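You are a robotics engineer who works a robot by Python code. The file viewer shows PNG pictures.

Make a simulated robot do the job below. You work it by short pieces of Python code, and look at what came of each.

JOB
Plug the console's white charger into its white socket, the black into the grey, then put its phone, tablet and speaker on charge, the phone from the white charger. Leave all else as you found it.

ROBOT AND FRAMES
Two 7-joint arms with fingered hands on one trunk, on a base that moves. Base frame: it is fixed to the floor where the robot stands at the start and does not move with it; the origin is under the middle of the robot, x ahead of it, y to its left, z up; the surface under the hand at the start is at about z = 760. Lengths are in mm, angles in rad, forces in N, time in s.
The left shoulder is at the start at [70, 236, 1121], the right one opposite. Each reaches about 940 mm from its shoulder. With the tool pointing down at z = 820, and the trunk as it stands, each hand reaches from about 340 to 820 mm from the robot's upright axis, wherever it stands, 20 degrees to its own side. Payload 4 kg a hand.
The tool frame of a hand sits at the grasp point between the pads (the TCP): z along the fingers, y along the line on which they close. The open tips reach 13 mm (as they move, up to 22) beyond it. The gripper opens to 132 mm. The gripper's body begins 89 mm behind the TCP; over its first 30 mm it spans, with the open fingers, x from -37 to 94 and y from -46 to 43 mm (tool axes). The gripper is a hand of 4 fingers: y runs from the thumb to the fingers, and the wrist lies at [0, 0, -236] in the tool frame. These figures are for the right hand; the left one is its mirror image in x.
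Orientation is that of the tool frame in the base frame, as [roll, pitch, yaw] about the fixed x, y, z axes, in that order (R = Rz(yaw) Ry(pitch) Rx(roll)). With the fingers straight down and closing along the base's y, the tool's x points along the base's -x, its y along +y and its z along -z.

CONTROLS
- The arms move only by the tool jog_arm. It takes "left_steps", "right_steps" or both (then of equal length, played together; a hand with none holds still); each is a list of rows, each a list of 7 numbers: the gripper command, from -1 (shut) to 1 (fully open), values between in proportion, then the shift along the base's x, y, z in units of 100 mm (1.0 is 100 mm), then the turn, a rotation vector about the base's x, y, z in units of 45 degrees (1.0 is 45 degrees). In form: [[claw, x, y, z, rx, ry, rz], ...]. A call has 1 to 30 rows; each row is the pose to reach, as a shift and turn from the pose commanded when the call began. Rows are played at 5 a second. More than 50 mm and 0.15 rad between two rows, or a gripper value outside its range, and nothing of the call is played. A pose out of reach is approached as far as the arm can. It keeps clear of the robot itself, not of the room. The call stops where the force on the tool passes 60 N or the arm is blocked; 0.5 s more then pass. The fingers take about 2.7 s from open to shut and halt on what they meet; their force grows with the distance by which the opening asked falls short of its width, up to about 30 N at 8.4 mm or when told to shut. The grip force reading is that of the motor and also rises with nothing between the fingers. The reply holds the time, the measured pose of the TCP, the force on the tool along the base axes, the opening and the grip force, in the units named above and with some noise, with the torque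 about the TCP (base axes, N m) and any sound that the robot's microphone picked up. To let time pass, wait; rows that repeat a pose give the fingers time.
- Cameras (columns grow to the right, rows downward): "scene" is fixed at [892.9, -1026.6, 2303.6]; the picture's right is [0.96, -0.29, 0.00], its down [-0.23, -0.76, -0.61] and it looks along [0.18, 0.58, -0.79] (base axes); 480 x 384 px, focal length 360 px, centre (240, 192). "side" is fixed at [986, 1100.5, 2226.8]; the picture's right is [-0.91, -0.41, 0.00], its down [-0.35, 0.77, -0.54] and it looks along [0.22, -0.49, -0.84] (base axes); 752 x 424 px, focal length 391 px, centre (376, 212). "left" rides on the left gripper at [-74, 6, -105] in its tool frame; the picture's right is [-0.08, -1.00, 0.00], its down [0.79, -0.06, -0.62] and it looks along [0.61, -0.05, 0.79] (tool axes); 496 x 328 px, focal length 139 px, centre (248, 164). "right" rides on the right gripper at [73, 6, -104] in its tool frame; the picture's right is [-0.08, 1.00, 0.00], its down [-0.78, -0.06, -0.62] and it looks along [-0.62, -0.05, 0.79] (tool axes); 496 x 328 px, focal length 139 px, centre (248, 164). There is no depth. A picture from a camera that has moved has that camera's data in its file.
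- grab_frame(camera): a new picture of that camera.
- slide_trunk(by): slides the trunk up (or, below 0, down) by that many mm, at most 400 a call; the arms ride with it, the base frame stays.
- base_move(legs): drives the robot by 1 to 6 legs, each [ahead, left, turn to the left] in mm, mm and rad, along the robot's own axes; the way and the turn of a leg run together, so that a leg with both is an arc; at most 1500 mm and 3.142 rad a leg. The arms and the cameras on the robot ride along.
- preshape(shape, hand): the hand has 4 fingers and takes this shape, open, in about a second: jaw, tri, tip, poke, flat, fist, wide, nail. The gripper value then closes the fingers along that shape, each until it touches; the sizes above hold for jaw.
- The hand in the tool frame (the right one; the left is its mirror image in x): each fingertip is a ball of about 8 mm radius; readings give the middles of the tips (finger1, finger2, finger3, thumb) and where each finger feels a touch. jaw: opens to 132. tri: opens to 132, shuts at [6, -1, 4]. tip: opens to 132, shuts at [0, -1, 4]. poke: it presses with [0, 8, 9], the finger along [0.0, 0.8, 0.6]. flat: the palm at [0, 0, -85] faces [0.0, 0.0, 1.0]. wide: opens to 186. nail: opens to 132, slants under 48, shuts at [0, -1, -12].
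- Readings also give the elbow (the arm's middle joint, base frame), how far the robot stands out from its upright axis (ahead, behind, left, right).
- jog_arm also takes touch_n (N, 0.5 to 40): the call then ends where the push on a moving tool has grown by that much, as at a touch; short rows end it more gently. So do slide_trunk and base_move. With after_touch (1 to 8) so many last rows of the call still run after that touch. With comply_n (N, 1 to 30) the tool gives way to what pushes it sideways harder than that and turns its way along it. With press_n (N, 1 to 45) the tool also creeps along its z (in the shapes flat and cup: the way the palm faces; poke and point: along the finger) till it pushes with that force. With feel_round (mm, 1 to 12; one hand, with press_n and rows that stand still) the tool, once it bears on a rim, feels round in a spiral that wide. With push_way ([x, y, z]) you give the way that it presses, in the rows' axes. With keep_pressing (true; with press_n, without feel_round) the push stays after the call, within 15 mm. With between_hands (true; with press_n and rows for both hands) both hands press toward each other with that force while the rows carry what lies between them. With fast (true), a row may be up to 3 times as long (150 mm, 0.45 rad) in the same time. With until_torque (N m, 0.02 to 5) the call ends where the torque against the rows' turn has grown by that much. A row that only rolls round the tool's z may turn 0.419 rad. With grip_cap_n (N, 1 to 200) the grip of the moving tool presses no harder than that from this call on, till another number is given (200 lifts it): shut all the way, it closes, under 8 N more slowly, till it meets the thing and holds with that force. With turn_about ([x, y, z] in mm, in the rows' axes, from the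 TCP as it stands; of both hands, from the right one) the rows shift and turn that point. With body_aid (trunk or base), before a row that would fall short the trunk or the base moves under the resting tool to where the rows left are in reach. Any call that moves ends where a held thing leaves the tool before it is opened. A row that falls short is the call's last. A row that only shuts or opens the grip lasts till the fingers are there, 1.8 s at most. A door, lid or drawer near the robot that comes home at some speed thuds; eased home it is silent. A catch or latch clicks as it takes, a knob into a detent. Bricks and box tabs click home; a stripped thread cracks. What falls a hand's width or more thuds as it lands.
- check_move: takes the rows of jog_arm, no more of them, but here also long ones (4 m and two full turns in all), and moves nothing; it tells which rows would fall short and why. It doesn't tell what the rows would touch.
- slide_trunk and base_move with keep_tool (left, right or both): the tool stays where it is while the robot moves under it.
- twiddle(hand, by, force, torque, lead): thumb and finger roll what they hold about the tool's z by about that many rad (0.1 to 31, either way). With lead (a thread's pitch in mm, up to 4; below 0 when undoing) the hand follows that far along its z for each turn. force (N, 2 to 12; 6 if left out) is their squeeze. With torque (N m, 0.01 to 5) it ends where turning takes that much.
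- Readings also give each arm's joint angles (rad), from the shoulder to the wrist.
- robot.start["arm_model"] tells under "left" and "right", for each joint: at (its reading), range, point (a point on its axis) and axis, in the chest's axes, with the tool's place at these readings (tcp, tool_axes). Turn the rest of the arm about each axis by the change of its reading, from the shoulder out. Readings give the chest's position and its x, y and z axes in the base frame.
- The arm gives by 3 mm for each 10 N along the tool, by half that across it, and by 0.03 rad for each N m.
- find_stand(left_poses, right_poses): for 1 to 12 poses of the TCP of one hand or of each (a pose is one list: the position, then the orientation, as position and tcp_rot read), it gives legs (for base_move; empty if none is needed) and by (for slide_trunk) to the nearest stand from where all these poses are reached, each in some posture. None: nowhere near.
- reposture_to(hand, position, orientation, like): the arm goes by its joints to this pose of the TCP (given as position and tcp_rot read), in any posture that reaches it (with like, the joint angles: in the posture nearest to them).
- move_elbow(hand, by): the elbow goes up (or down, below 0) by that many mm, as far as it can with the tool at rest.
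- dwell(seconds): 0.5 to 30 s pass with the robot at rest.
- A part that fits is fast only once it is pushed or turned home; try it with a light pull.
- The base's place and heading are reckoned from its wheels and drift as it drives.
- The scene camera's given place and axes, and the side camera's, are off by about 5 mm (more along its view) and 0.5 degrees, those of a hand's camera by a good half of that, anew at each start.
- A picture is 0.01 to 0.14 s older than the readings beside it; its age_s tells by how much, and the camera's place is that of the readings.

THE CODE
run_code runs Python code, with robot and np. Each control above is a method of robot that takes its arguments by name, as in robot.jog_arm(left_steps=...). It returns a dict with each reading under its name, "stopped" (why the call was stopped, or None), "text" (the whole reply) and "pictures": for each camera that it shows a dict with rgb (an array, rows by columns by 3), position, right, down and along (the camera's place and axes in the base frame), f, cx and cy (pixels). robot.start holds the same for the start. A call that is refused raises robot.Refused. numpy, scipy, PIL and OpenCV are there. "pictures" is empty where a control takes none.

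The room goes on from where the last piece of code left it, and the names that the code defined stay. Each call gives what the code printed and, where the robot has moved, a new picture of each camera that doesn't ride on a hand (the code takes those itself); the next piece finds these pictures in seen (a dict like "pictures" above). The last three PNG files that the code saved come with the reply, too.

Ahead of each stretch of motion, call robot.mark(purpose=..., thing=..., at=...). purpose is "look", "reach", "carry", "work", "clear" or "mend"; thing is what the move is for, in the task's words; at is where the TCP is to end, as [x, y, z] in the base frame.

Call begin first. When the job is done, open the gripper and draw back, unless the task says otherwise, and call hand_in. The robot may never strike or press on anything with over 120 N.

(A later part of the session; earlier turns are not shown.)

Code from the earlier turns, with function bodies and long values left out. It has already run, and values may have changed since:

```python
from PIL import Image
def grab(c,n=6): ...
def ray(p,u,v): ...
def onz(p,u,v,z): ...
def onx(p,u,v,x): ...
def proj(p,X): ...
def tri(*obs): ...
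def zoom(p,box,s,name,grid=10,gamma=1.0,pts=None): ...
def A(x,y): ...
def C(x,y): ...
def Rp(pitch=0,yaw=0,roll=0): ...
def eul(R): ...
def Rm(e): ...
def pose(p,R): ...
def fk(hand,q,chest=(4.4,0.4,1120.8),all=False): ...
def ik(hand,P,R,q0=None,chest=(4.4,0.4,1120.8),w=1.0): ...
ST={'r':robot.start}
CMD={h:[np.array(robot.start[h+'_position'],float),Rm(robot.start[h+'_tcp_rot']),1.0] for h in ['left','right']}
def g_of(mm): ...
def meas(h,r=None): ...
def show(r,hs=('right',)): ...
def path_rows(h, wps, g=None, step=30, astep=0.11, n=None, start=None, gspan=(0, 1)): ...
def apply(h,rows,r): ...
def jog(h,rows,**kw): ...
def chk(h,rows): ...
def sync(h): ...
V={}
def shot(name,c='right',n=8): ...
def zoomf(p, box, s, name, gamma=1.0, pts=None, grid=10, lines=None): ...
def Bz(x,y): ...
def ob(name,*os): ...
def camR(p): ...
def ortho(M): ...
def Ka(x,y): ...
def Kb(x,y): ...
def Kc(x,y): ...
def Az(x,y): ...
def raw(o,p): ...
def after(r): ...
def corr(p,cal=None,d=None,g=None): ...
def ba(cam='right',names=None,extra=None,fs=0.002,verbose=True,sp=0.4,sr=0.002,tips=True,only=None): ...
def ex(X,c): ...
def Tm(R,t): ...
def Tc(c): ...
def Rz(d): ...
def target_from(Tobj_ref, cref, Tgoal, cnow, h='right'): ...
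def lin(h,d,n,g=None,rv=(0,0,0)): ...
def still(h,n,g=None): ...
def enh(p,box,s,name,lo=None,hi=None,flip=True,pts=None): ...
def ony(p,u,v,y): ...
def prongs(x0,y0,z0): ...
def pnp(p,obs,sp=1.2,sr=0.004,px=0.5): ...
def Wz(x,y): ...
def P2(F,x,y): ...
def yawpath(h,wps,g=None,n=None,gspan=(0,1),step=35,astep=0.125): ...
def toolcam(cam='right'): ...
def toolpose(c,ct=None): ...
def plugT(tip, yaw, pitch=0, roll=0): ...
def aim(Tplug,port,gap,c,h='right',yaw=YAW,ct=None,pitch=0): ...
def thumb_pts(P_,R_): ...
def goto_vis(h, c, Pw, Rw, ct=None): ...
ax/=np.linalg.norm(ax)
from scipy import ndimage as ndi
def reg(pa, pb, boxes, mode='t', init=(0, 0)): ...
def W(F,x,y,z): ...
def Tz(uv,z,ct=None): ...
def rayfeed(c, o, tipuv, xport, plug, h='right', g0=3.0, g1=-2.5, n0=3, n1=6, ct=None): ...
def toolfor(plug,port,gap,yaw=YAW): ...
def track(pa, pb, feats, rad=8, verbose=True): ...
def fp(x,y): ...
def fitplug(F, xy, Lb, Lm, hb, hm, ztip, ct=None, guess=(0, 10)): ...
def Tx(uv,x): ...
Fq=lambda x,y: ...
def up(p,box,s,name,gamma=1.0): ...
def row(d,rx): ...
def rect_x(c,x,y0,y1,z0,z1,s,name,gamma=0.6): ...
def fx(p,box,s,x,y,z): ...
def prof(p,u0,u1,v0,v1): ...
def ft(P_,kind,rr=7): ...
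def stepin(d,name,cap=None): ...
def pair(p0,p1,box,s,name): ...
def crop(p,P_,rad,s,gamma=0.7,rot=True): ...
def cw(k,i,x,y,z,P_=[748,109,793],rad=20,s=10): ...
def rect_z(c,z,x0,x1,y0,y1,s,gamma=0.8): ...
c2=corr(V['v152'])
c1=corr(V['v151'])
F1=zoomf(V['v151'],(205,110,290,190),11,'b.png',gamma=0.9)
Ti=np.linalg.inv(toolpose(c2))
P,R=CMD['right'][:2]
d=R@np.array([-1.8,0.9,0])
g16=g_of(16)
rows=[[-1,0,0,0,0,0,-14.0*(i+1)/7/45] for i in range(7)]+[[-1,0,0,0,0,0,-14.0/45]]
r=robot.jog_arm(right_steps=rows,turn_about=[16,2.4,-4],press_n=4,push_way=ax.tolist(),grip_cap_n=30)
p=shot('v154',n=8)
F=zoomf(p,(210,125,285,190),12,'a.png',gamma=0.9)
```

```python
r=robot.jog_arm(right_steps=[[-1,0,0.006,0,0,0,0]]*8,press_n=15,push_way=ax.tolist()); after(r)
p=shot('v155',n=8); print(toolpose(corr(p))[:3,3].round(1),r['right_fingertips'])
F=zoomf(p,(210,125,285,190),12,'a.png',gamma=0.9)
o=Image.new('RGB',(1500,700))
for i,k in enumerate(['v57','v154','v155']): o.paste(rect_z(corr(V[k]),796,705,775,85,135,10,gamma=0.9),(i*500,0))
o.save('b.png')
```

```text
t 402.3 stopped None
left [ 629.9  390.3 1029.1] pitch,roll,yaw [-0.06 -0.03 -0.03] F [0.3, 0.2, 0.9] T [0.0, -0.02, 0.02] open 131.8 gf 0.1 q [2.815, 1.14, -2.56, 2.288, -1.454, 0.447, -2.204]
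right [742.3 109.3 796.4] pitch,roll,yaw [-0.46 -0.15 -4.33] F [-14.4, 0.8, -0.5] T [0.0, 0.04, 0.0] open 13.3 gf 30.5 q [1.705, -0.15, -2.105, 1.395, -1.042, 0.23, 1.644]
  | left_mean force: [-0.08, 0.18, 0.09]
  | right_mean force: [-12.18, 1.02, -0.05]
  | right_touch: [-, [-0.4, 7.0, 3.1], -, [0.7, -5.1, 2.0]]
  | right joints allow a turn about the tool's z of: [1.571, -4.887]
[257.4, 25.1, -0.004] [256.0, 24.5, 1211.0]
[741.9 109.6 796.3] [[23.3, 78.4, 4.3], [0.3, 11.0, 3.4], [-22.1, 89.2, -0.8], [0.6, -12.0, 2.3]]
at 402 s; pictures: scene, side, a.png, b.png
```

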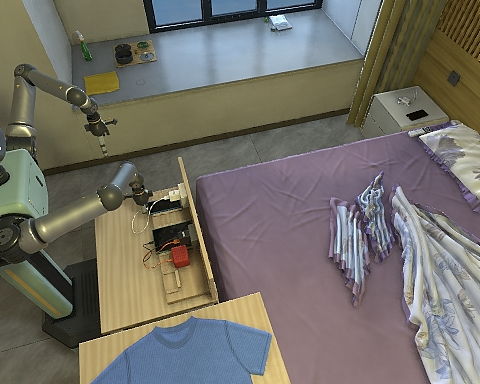

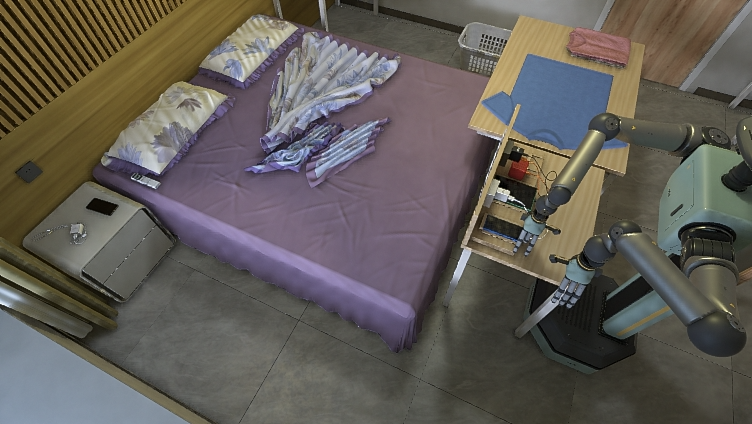

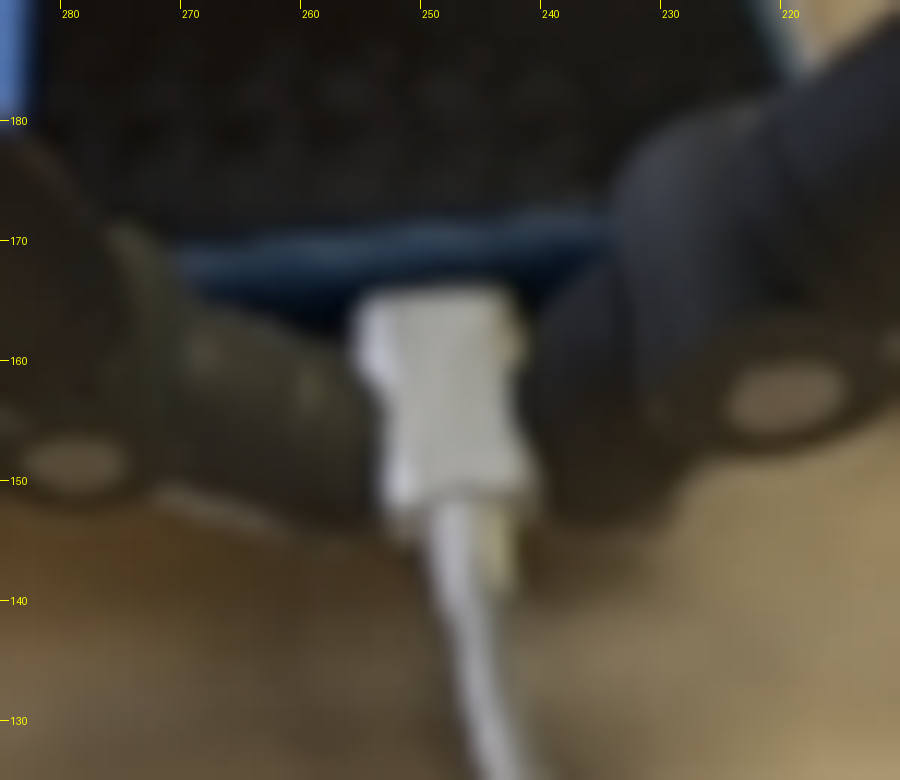

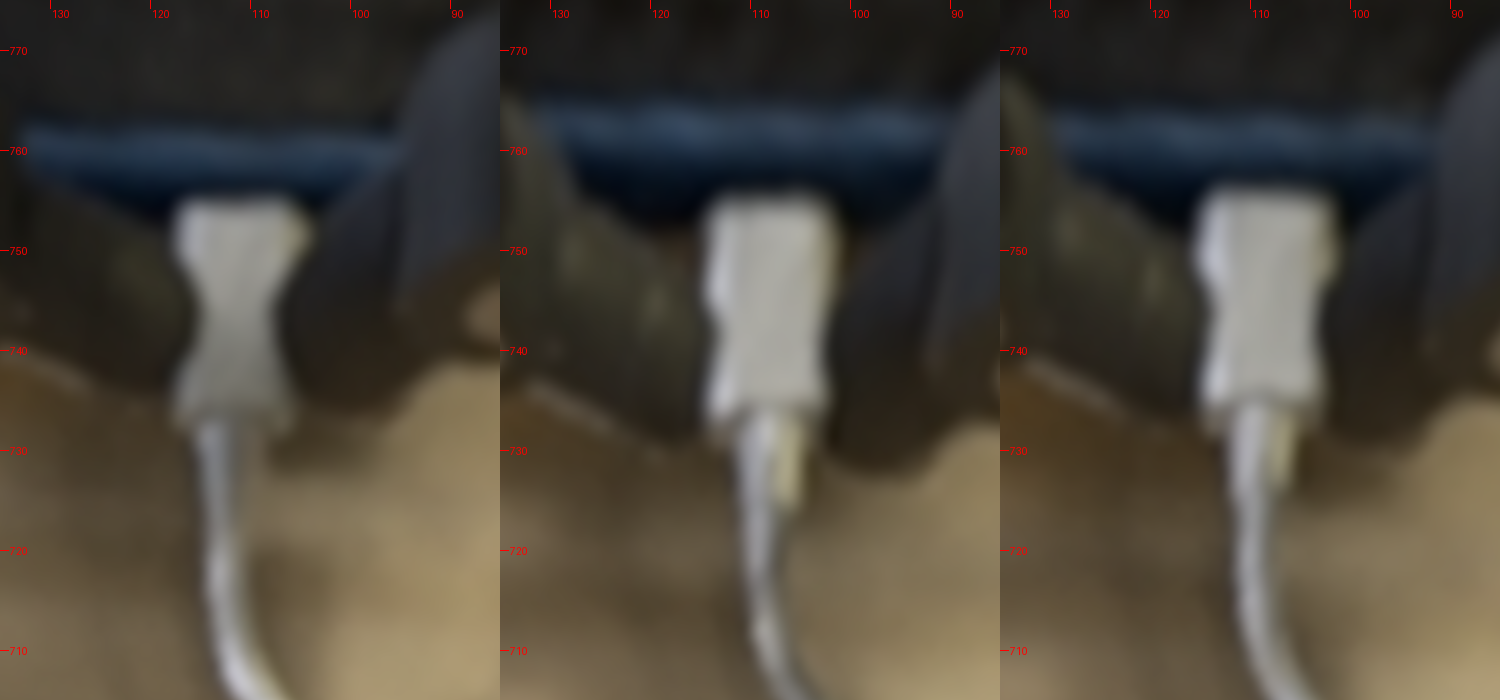

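```python
r=robot.jog_arm(right_steps=[[-1,0,0,0,0,0,0]]*5,press_n=20,push_way=ax.tolist()); after(r)
p=shot('v156',n=8); print(toolpose(corr(p))[:3,3].round(1))
o=Image.new('RGB',(1500,700))
for i,k in enumerate(['v57','v155','v156']): o.paste(rect_z(corr(V[k]),796,705,775,85,135,10,gamma=0.9),(i*500,0))
o.save('b.png')
def edges(k,y0):
    c=corr(V[k]); xs=np.arange(725,772,0.1); out=[]
    M=np.array([c['right'],c['down'],c['along']])
    A=0
    for y in np.arange(y0-2.5,y0+2.6,0.5):
        Pw=np.stack([xs,np.full_like(xs,y),np.full_like(xs,796.)],-1); Q=(Pw-c['position'])@M.T
        u=c['cx']+c['f']*Q[:,0]/Q[:,2]-.5; v=c['cy']+c['f']*Q[:,1]/Q[:,2]-.5
        A=A+np.stack([ndi.map_coordinates(c['rgb'][...,j].astype(float),[v,u],order=3) for j in range(3)],-1)/11
    g=np.gradient(ndi.gaussian_filter1d(A[:,0],4)); sh=xs[np.argmin(np.where((xs>748)&(xs<762),g,0))]
    b=A[:,2]-A[:,0]; m=(xs>sh+2.5); gb=np.gradient(ndi.gaussian_filter1d(A[:,2],4)); ed=xs[np.argmin(np.where(m,gb,0))]; pk=xs[np.argmax(np.where(m,ndi.gaussian_filter1d(A[:,2],4),0))]
    print(k,'shoulder',sh.round(1),'rim peak',(pk-sh).round(1),'screen edge',(ed-sh).round(1))
for k,y in (('v57',111),('v154',108),('v155',108.5),('v156',108.5)): edges(k,y)
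```

```text
t 403.7 stopped None
left [ 629.4  390.3 1029.3] pitch,roll,yaw [-0.06 -0.03 -0.03] F [-0.2, -0.4, -0.7] T [0.0, -0.01, 0.01] open 131.8 gf 0.1 q [2.813, 1.138, -2.56, 2.286, -1.452, 0.447, -2.204]
right [747.4 108.7 796.9] pitch,roll,yaw [-0.4   0.03 -4.1 ] F [-18.8, 0.8, 0.9] T [0.06, -0.04, 0.02] open 11.3 gf 30.1 q [1.703, -0.154, -2.108, 1.372, -1.04, 0.243, 1.625]
  | left_mean force: [0.01, -0.04, 0.22]
  | right_mean force: [-15.52, 1.31, 0.61]
  | right_touch: [-, [-0.2, 5.9, 2.1], -, [-2.1, -7.1, 2.0]]
  | right joints allow a turn about the tool's z of: [1.571, -4.887]
[257.4, 25.1, -0.004] [255.1, 24.9, 1210.1]
[746.3 108.8 796.1]
v57 shoulder 754.7 rim peak 5.0 screen edge 6.8
v154 shoulder 754.9 rim peak 7.3 screen edge 9.3
v155 shoulder 755.7 rim peak 5.8 screen edge 7.8
v156 shoulder 755.1 rim peak 5.4 screen edge 7.3
at 404 s; pictures: scene, side, b.png
```

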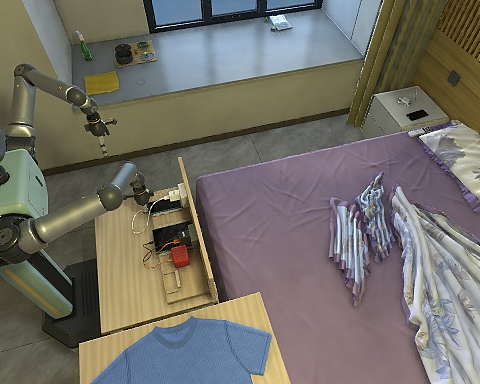

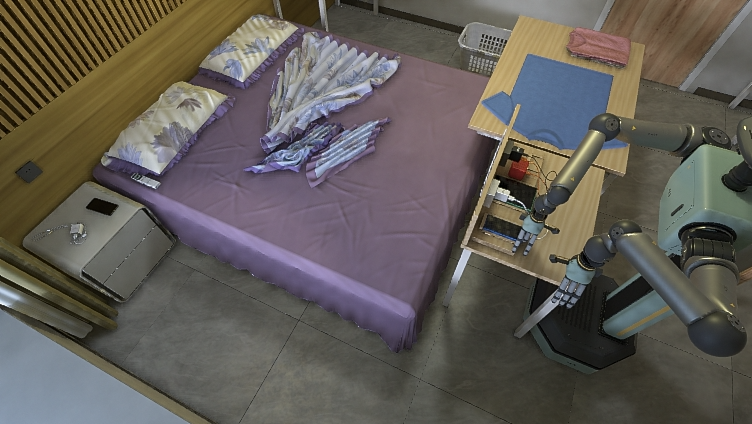

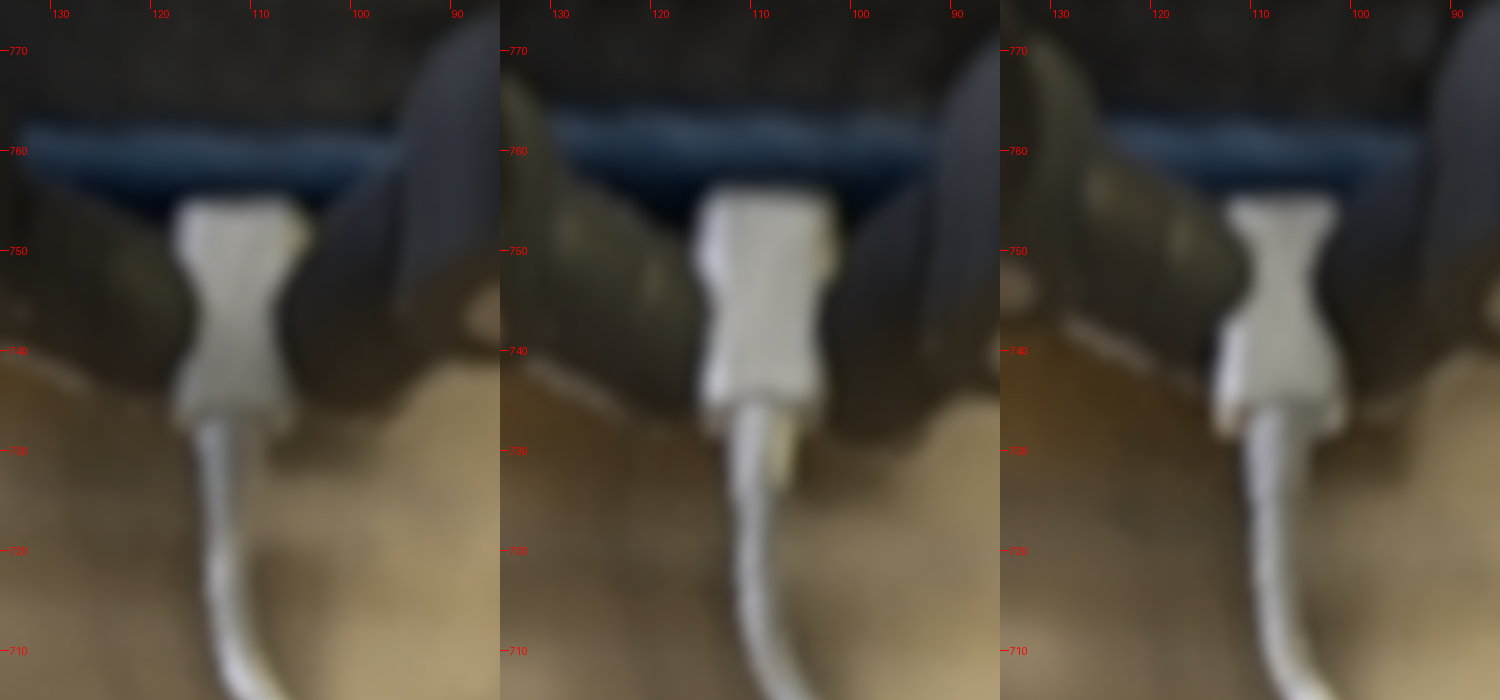

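```python
r=robot.jog_arm(right_steps=[[-1,*(-ax*d/100).tolist(),0,0,0] for d in (4,8.2)]); after(r)
g=g_of(19)
rows=[[g,0,0,0,0,0,0]]+[[g,*(-ax*22*s/100).tolist(),0,0,3.0*s/45] for s in (0.15,0.45,0.8,1.0)]
r=robot.jog_arm(right_steps=rows); after(r); CMD['right'][2]=g
p=shot('v157',n=8); print(toolpose(corr(p))[:3,3].round(1),r['right_fingertips'])
F=zoomf(p,(210,130,285,195),12,'a.png',gamma=0.9)
edges('v157',107.5)
rect_z(corr(p),796,705,775,85,135,10,gamma=0.9).save('b.png')
```

```text
t 404.4 stopped None
left [ 631.   391.  1029.3] pitch,roll,yaw [-0.06 -0.03 -0.03] F [0.3, -0.1, 0.0] T [-0.01, -0.04, -0.01] open 131.8 gf 0.1 q [2.815, 1.14, -2.56, 2.288, -1.454, 0.447, -2.204]
right [745.7 108.3 795.6] pitch,roll,yaw [-0.06 -0.03 -4.45] F [-6.9, 1.9, -0.3] T [0.03, 0.05, 0.04] open 11.4 gf 30.2 q [1.707, -0.147, -2.101, 1.395, -1.044, 0.223, 1.642]
  | right_touch: [-, [0.1, 6.7, 2.3], -, [0.2, -6.5, 0.9]]
  | right joints allow a turn about the tool's z of: [1.571, -4.887]
[257.7, 25.2, -0.006] [256.4, 26.5, 1209.2]
t 407.4 stopped None
left [ 630.8  390.8 1029.4] pitch,roll,yaw [-0.06 -0.03 -0.03] F [-0.1, -0.3, -0.6] T [-0.01, 0.0, 0.04] open 131.8 gf 0.0 q [2.819, 1.143, -2.56, 2.292, -1.457, 0.447, -2.204]
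right [725.7 107.4 797.4] pitch,roll,yaw [ 0.17 -0.03 -1.47] F [-0.1, 0.2, 0.5] T [0.0, 0.03, -0.03] open 16.1 gf 0.0 q [1.712, -0.131, -2.087, 1.478, -1.047, 0.182, 1.649]
  | right joints allow a turn about the tool's z of: [1.571, -2.443]
[257.6, 25.1, -0.006] [256.9, 26.1, 1209.2]
[726.6 108.6 796.7] [[23.3, 78.4, 4.3], [0.5, 11.8, 3.0], [-22.1, 89.2, -0.8], [0.7, -13.6, 2.3]]
v157 shoulder 756.1 rim peak 5.7 screen edge 8.1
at 407 s; pictures: scene, side, a.png, b.png
```

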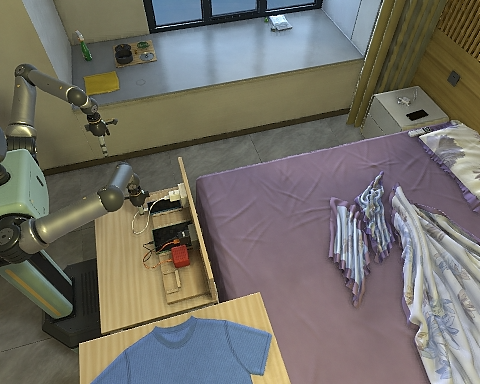

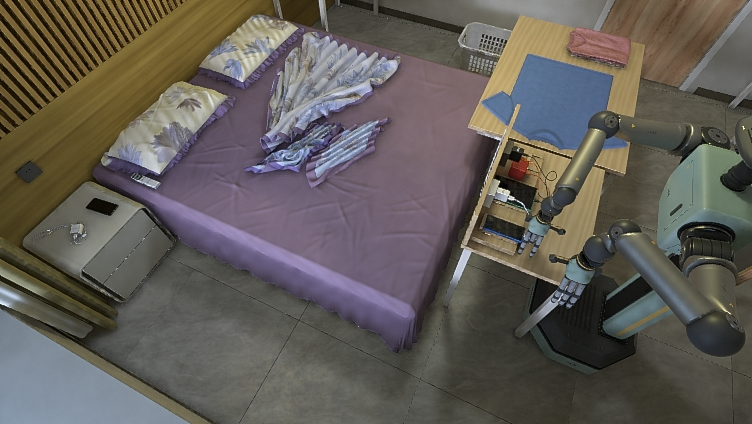

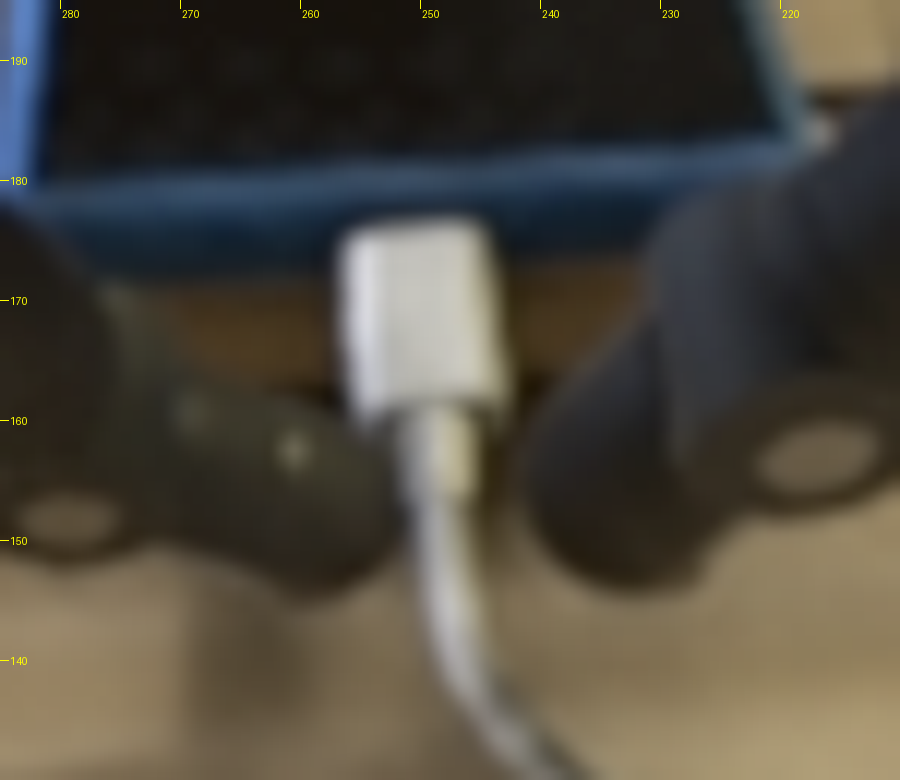

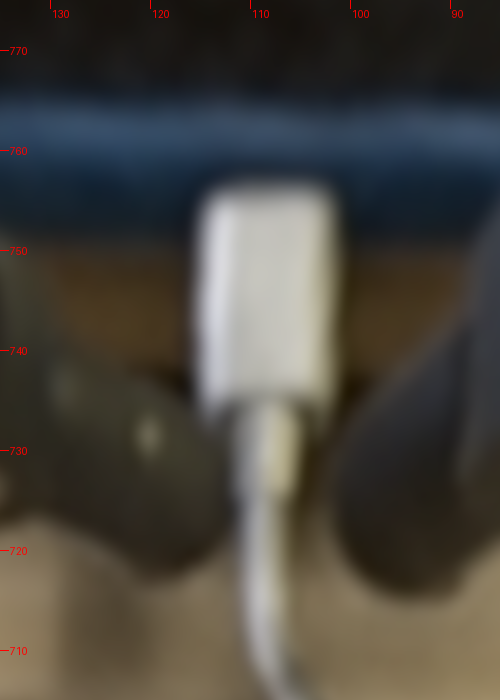

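```python
r=robot.jog_arm(right_steps=[[g_of(16),-0.005,0.018,0,0,0,0],[-1,-0.005,0.018,0,0,0,0],[-1,-0.005,0.018,0,0,0,0]],grip_cap_n=25); after(r); CMD['right'][2]=-1
r=robot.jog_arm(right_steps=[[-1,0,0,0,0,0,0]]*9,press_n=21,push_way=ax.tolist()); after(r)
p=shot('v158',n=8); print(toolpose(corr(p))[:3,3].round(1),r['right_fingertips'])
edges('v158',108.5); edges('v157',108.5)
F=zoomf(p,(210,130,285,195),12,'a.png',gamma=0.9)
```

```text
t 409.2 stopped None
left [ 630.6  390.9 1029.4] pitch,roll,yaw [-0.06 -0.03 -0.03] F [0.0, -0.4, -0.3] T [-0.01, 0.01, -0.04] open 131.8 gf 0.1 q [2.819, 1.143, -2.56, 2.292, -1.457, 0.447, -2.204]
right [724.7 109.8 796.1] pitch,roll,yaw [ 0.11 -0.03 -1.47] F [-1.3, -0.5, 0.5] T [0.02, 0.0, 0.0] open 0.0 gf 11.5 q [1.709, -0.14, -2.087, 1.473, -1.047, 0.182, 1.651]
  | left_mean force: [-0.31, 0.2, -0.31]
  | right_mean force: [-1.6, -0.3, 0.19]
  | right joints allow a turn about the tool's z of: [1.571, -2.443]
[257.5, 25.1, -0.004] [256.7, 26.2, 1209.2]
t 411.6 stopped None
left [ 627.6  390.8 1029.9] pitch,roll,yaw [-0.06 -0.03 -0.03] F [0.8, -0.1, 0.8] T [-0.01, 0.0, -0.06] open 131.8 gf 0.0 q [2.813, 1.14, -2.562, 2.286, -1.454, 0.445, -2.206]
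right [741.  109.3 795.9] pitch,roll,yaw [-0.63  0.44  1.12] F [-18.2, -3.7, 1.9] T [0.32, 0.03, 1.27] open 0.0 gf 24.9 q [1.705, -0.148, -2.105, 1.395, -1.035, 0.232, 1.55]
  | left_mean force: [0.13, -0.09, -0.05]
  | right_mean force: [-11.32, -2.46, 0.63]
  | right_touch: [-, -, [-26.8, 83.0, 9.4], -]
  | right joints allow a turn about the tool's z of: [1.571, -2.269]
[257.4, 25.1, -0.004] [255.0, 23.5, 1209.9]
[741.5 109.8 796.2] [[22.7, 84.1, 1.1], [-0.2, 3.0, 4.4], [-22.4, 77.2, 4.0], [0.2, -5.7, 2.2]]
v158 shoulder 760.9 rim peak 2.5 screen edge 5.3
v157 shoulder 756.0 rim peak 5.8 screen edge 8.3
at 412 s; pictures: scene, side, a.png
```

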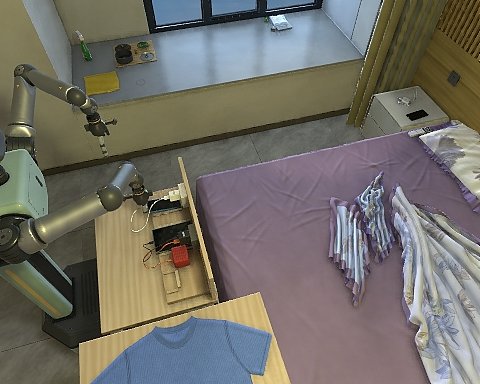

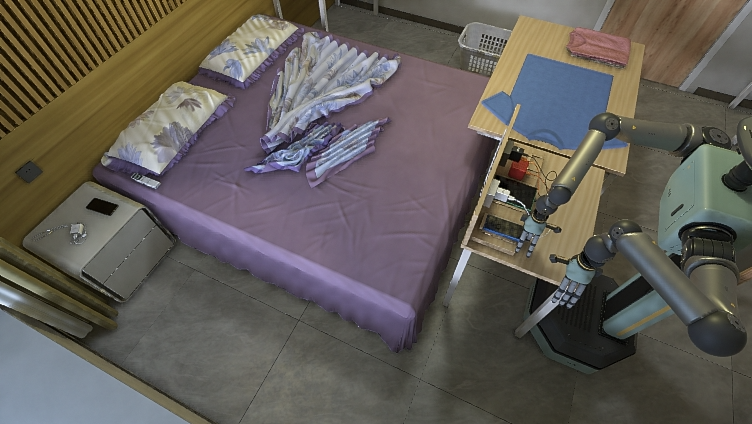

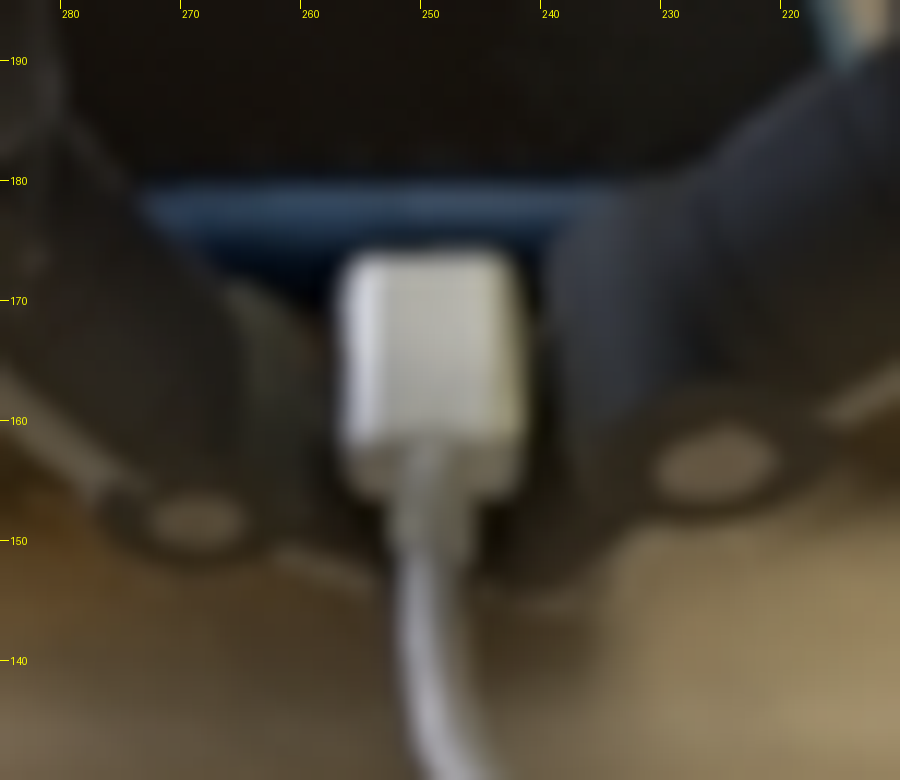

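```python
pd=grab('side',8); up(pd,(475,200,555,260),12,'b.png',gamma=0.8)
robot.mark(purpose='mend',thing='phone and its plug',at=[739,109,796])
r=robot.jog_arm(right_steps=[[-1,*(-ax*d/100).tolist(),0,0,0] for d in (4,8,10.5,10.5)]); after(r)
p=shot('v159',n=6)
F=zoomf(p,(210,130,285,195),12,'a.png',gamma=0.9)
print(toolpose(corr(p))[:3,3].round(1),r['right_fingertips'])
```

```text
t 412.7 stopped None
left [ 630.   390.1 1030.3] pitch,roll,yaw [-0.06 -0.03 -0.03] F [0.4, -0.8, 0.3] T [-0.03, 0.01, 0.0] open 131.8 gf 0.2 q [2.819, 1.141, -2.56, 2.29, -1.456, 0.447, -2.204]
right [738.5 109.6 796.8] pitch,roll,yaw [-0.    0.15 -0.61] F [-3.3, -0.9, 0.5] T [0.05, 0.02, 0.32] open 0.0 gf 25.3 q [1.705, -0.143, -2.093, 1.421, -1.047, 0.206, 1.595]
  | right_touch: [-, -, [-28.4, 81.8, 8.5], -]
  | right joints allow a turn about the tool's z of: [1.571, -2.443]
[257.8, 25.2, -0.004] [257.7, 24.4, 1210.3]
[738.2 111.3 796.3] [[22.6, 84.4, 1.0], [-0.2, 3.0, 4.4], [-22.9, 79.1, 3.6], [0.2, -5.7, 2.2]]
at 413 s; pictures: scene, side, b.png, a.png
```

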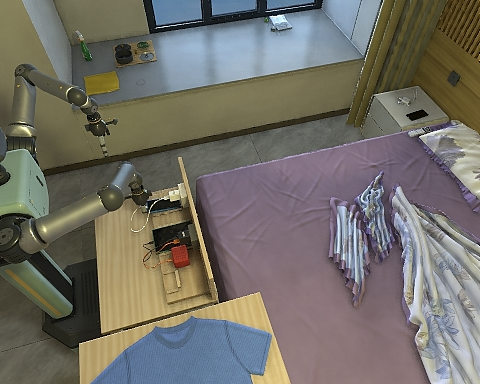

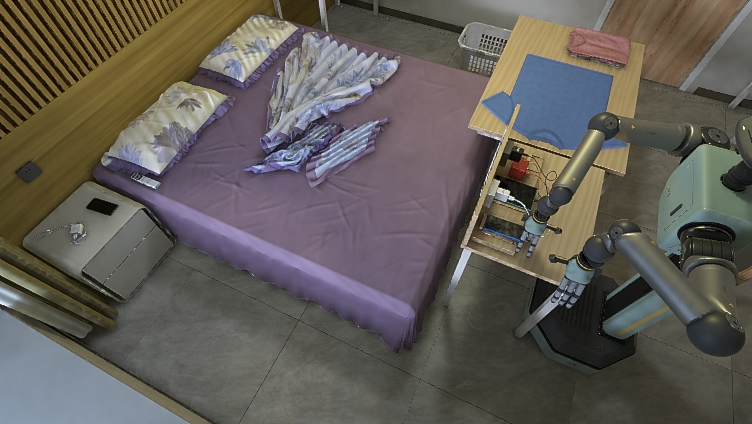

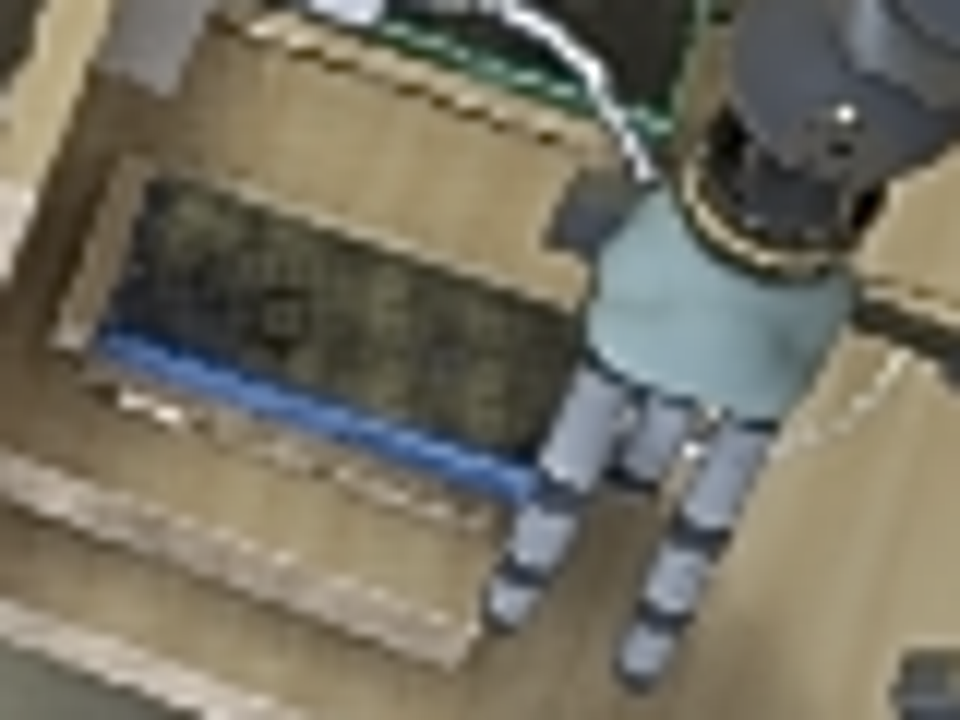

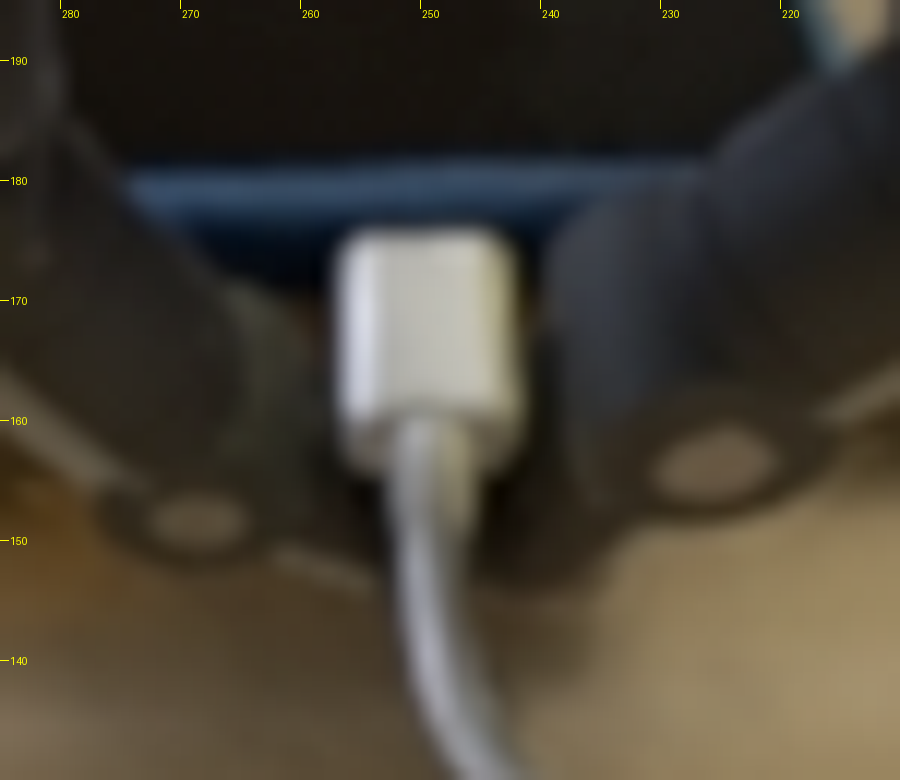

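```python
rows=[[g_of(w),-0.015*(i+1)/6,0,0,0,0,0] for i,w in enumerate((4,8,12,16,20,24))]
r=robot.jog_arm(right_steps=rows); after(r); CMD['right'][2]=rows[-1][0]
p=shot('v160',n=10); print(toolpose(corr(p))[:3,3].round(1),r['right_fingertips'])
F=zoomf(p,(210,130,285,195),12,'a.png',gamma=0.9)
rect_z(corr(p),796,705,775,65,150,10,gamma=0.9).save('b.png')
edges('v160',109)
```

```text
t 415.2 stopped None
left [ 630.   390.1 1030.1] pitch,roll,yaw [-0.06 -0.03 -0.03] F [0.3, 0.0, -0.3] T [0.01, -0.01, 0.06] open 131.8 gf 0.1 q [2.819, 1.143, -2.56, 2.292, -1.457, 0.447, -2.204]
right [738.5 109.3 796.9] pitch,roll,yaw [ 0.06 -0.02 -1.47] F [0.4, 0.4, -0.6] T [-0.04, 0.01, 0.01] open 23.0 gf 0.1 q [1.703, -0.143, -2.089, 1.422, -1.052, 0.201, 1.611]
  | right joints allow a turn about the tool's z of: [1.571, -2.443]
[257.6, 25.1, -0.004] [258.0, 24.5, 1210.3]
[738.4 110.5 796.2] [[22.8, 102.8, -11.7], [0.7, 18.7, 4.4], [-22.9, 98.6, -8.0], [-0.3, -20.5, 4.3]]
v160 shoulder 754.3 rim peak 5.3 screen edge 7.3
at 415 s; pictures: scene, side, a.png, b.png
```

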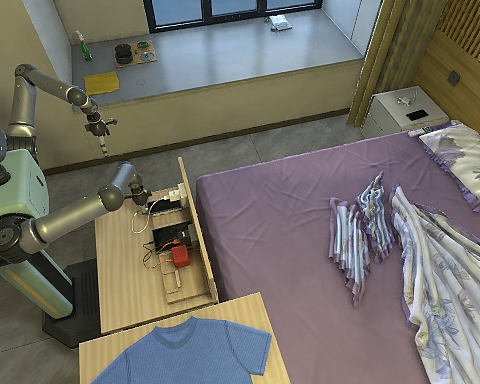

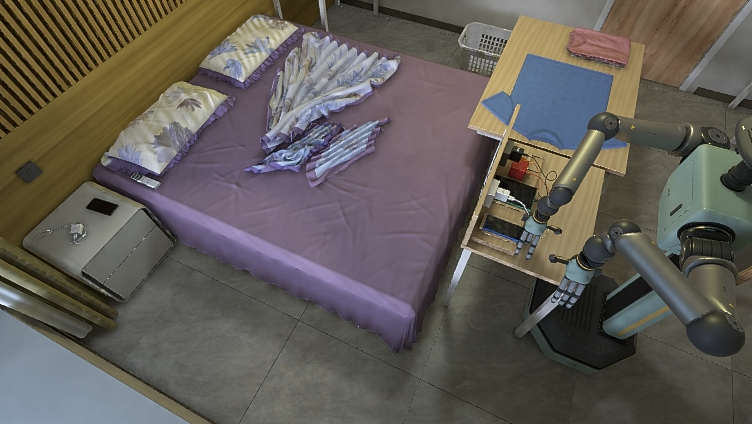

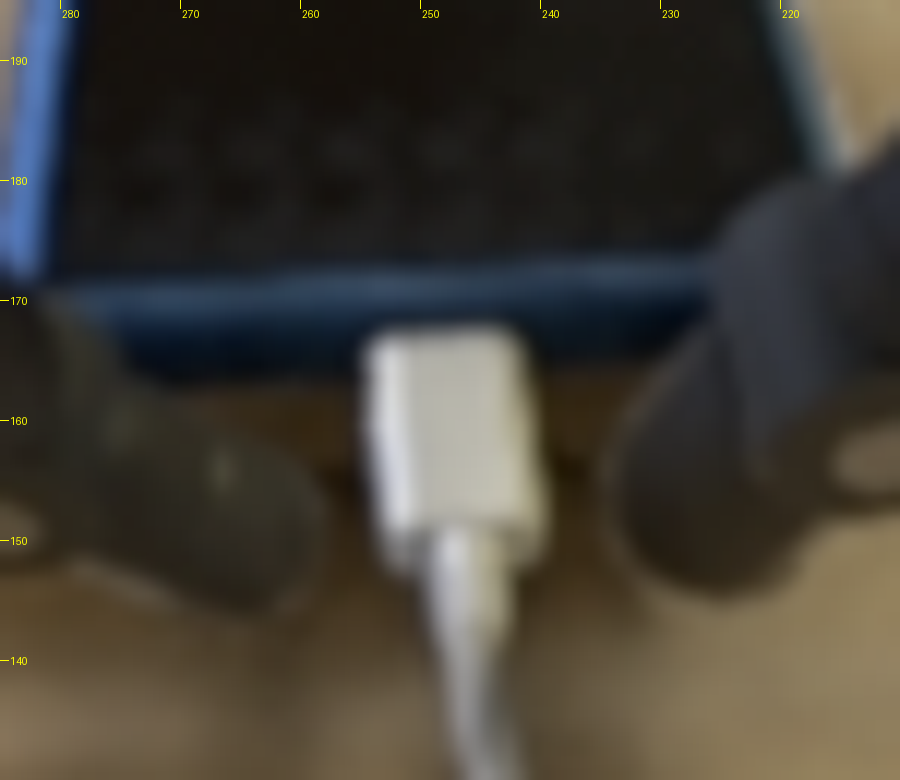

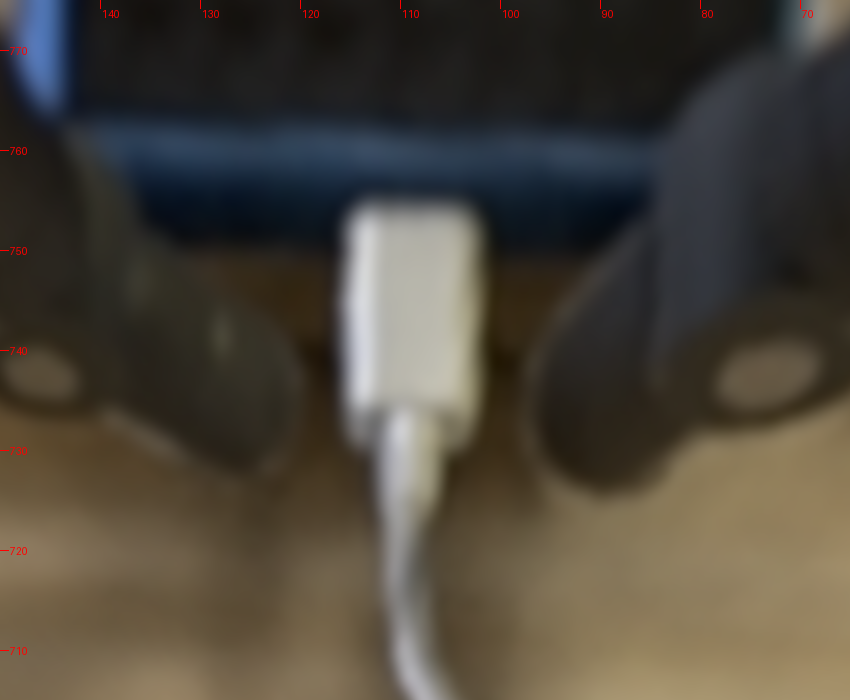

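```python
sync('left'); sync('right'); CMD['left'][2]=1.0
robot.mark(purpose='mend',thing='phone, held for its plug',at=[832,111,826])
L=yawpath('left',[((705,368,1000),(0,0,-6)),((815,270,925),(0,0,-18)),((832,160,865),(0,0,-25)),((832,111,828),(0,0,-25))],g=-1,gspan=(0,0.8),n=20)
P,R=CMD['right'][:2]
Rr=path_rows('right',[(P+[5.2,1.2,1.4],Rp(0,-1.4,3.0))],n=20)
print(robot.check_move(left_steps=L,right_steps=Rr)['text'][:700])
```

```text
every row is in reach
left fingertips at the last pose, as now bent (base frame): [[853.0, 175.0, 792.0], [830.0, 175.0, 792.0], [807.0, 175.0, 792.0], [831.0, 39.0, 857.0]]
right fingertips at the last pose, as now bent (base frame): [[724.0, 214.0, 815.0], [745.0, 130.0, 794.0], [770.0, 208.0, 811.0], [744.0, 90.0, 793.0]]
at 415 s; pictures: scene, side
```

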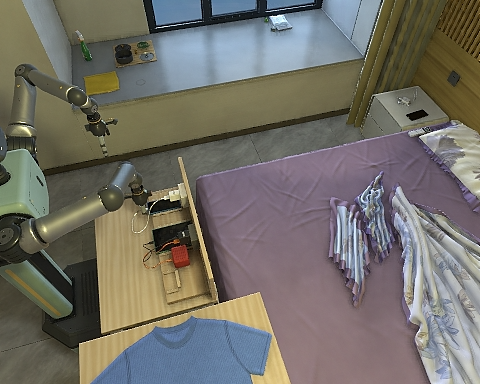

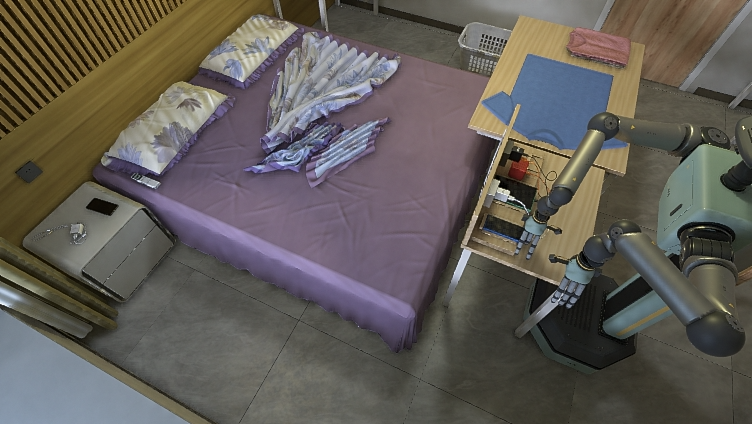

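```python
for rw in L: rw[0]=-1.0
r=robot.jog_arm(left_steps=L,right_steps=Rr); ST['r']=r; apply('left',L,r); apply('right',Rr,r); show(r,('left','right'))
print(r['left_fingertips'])
pl=shot('l161','left',n=6); p=shot('v161',n=8)
F=zoomf(p,(210,130,285,195),12,'a.png',gamma=0.9)
Image.fromarray(pl['rgb'].astype(np.uint8)).rotate(180).resize((1190,787),Image.BICUBIC).save('b.png')
pd=grab('side',6); up(pd,(460,170,580,270),9,'c.png',gamma=0.8)
print(toolpose(corr(p))[:3,3].round(1))
```

```text
t 420.5 stopped None
left [831.  109.4 827.9] pitch,roll,yaw [  0.   -24.9    0.09] F [0.0, 0.9, -0.9] T [0.0, -0.01, 0.02] open 0.0 gf 0.1 q [1.665, 0.576, -2.028, 1.569, -0.784, 0.304, -2.075]
right [743.9 110.4 797.6] pitch,roll,yaw [ 0.11  2.73 -1.4 ] F [-0.7, -0.5, 0.3] T [-0.01, -0.01, 0.02] open 23.1 gf 0.0 q [1.7, -0.103, -2.077, 1.447, -1.019, 0.182, 1.599]
  | right_touch: [-, -, -, [-8.9, -23.9, -0.9]]
  | left joints allow a turn about the tool's z of: [1.222, -3.491]
  | right joints allow a turn about the tool's z of: [1.571, -4.887]
[[-22.8, 4.1, 6.2], [0.2, 4.9, 6.0], [23.1, 5.3, 6.4], [0.6, -13.0, 4.1]]
[743.3 110.8 797.7]
at 420 s; pictures: scene, side, a.png, b.png, c.png
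```

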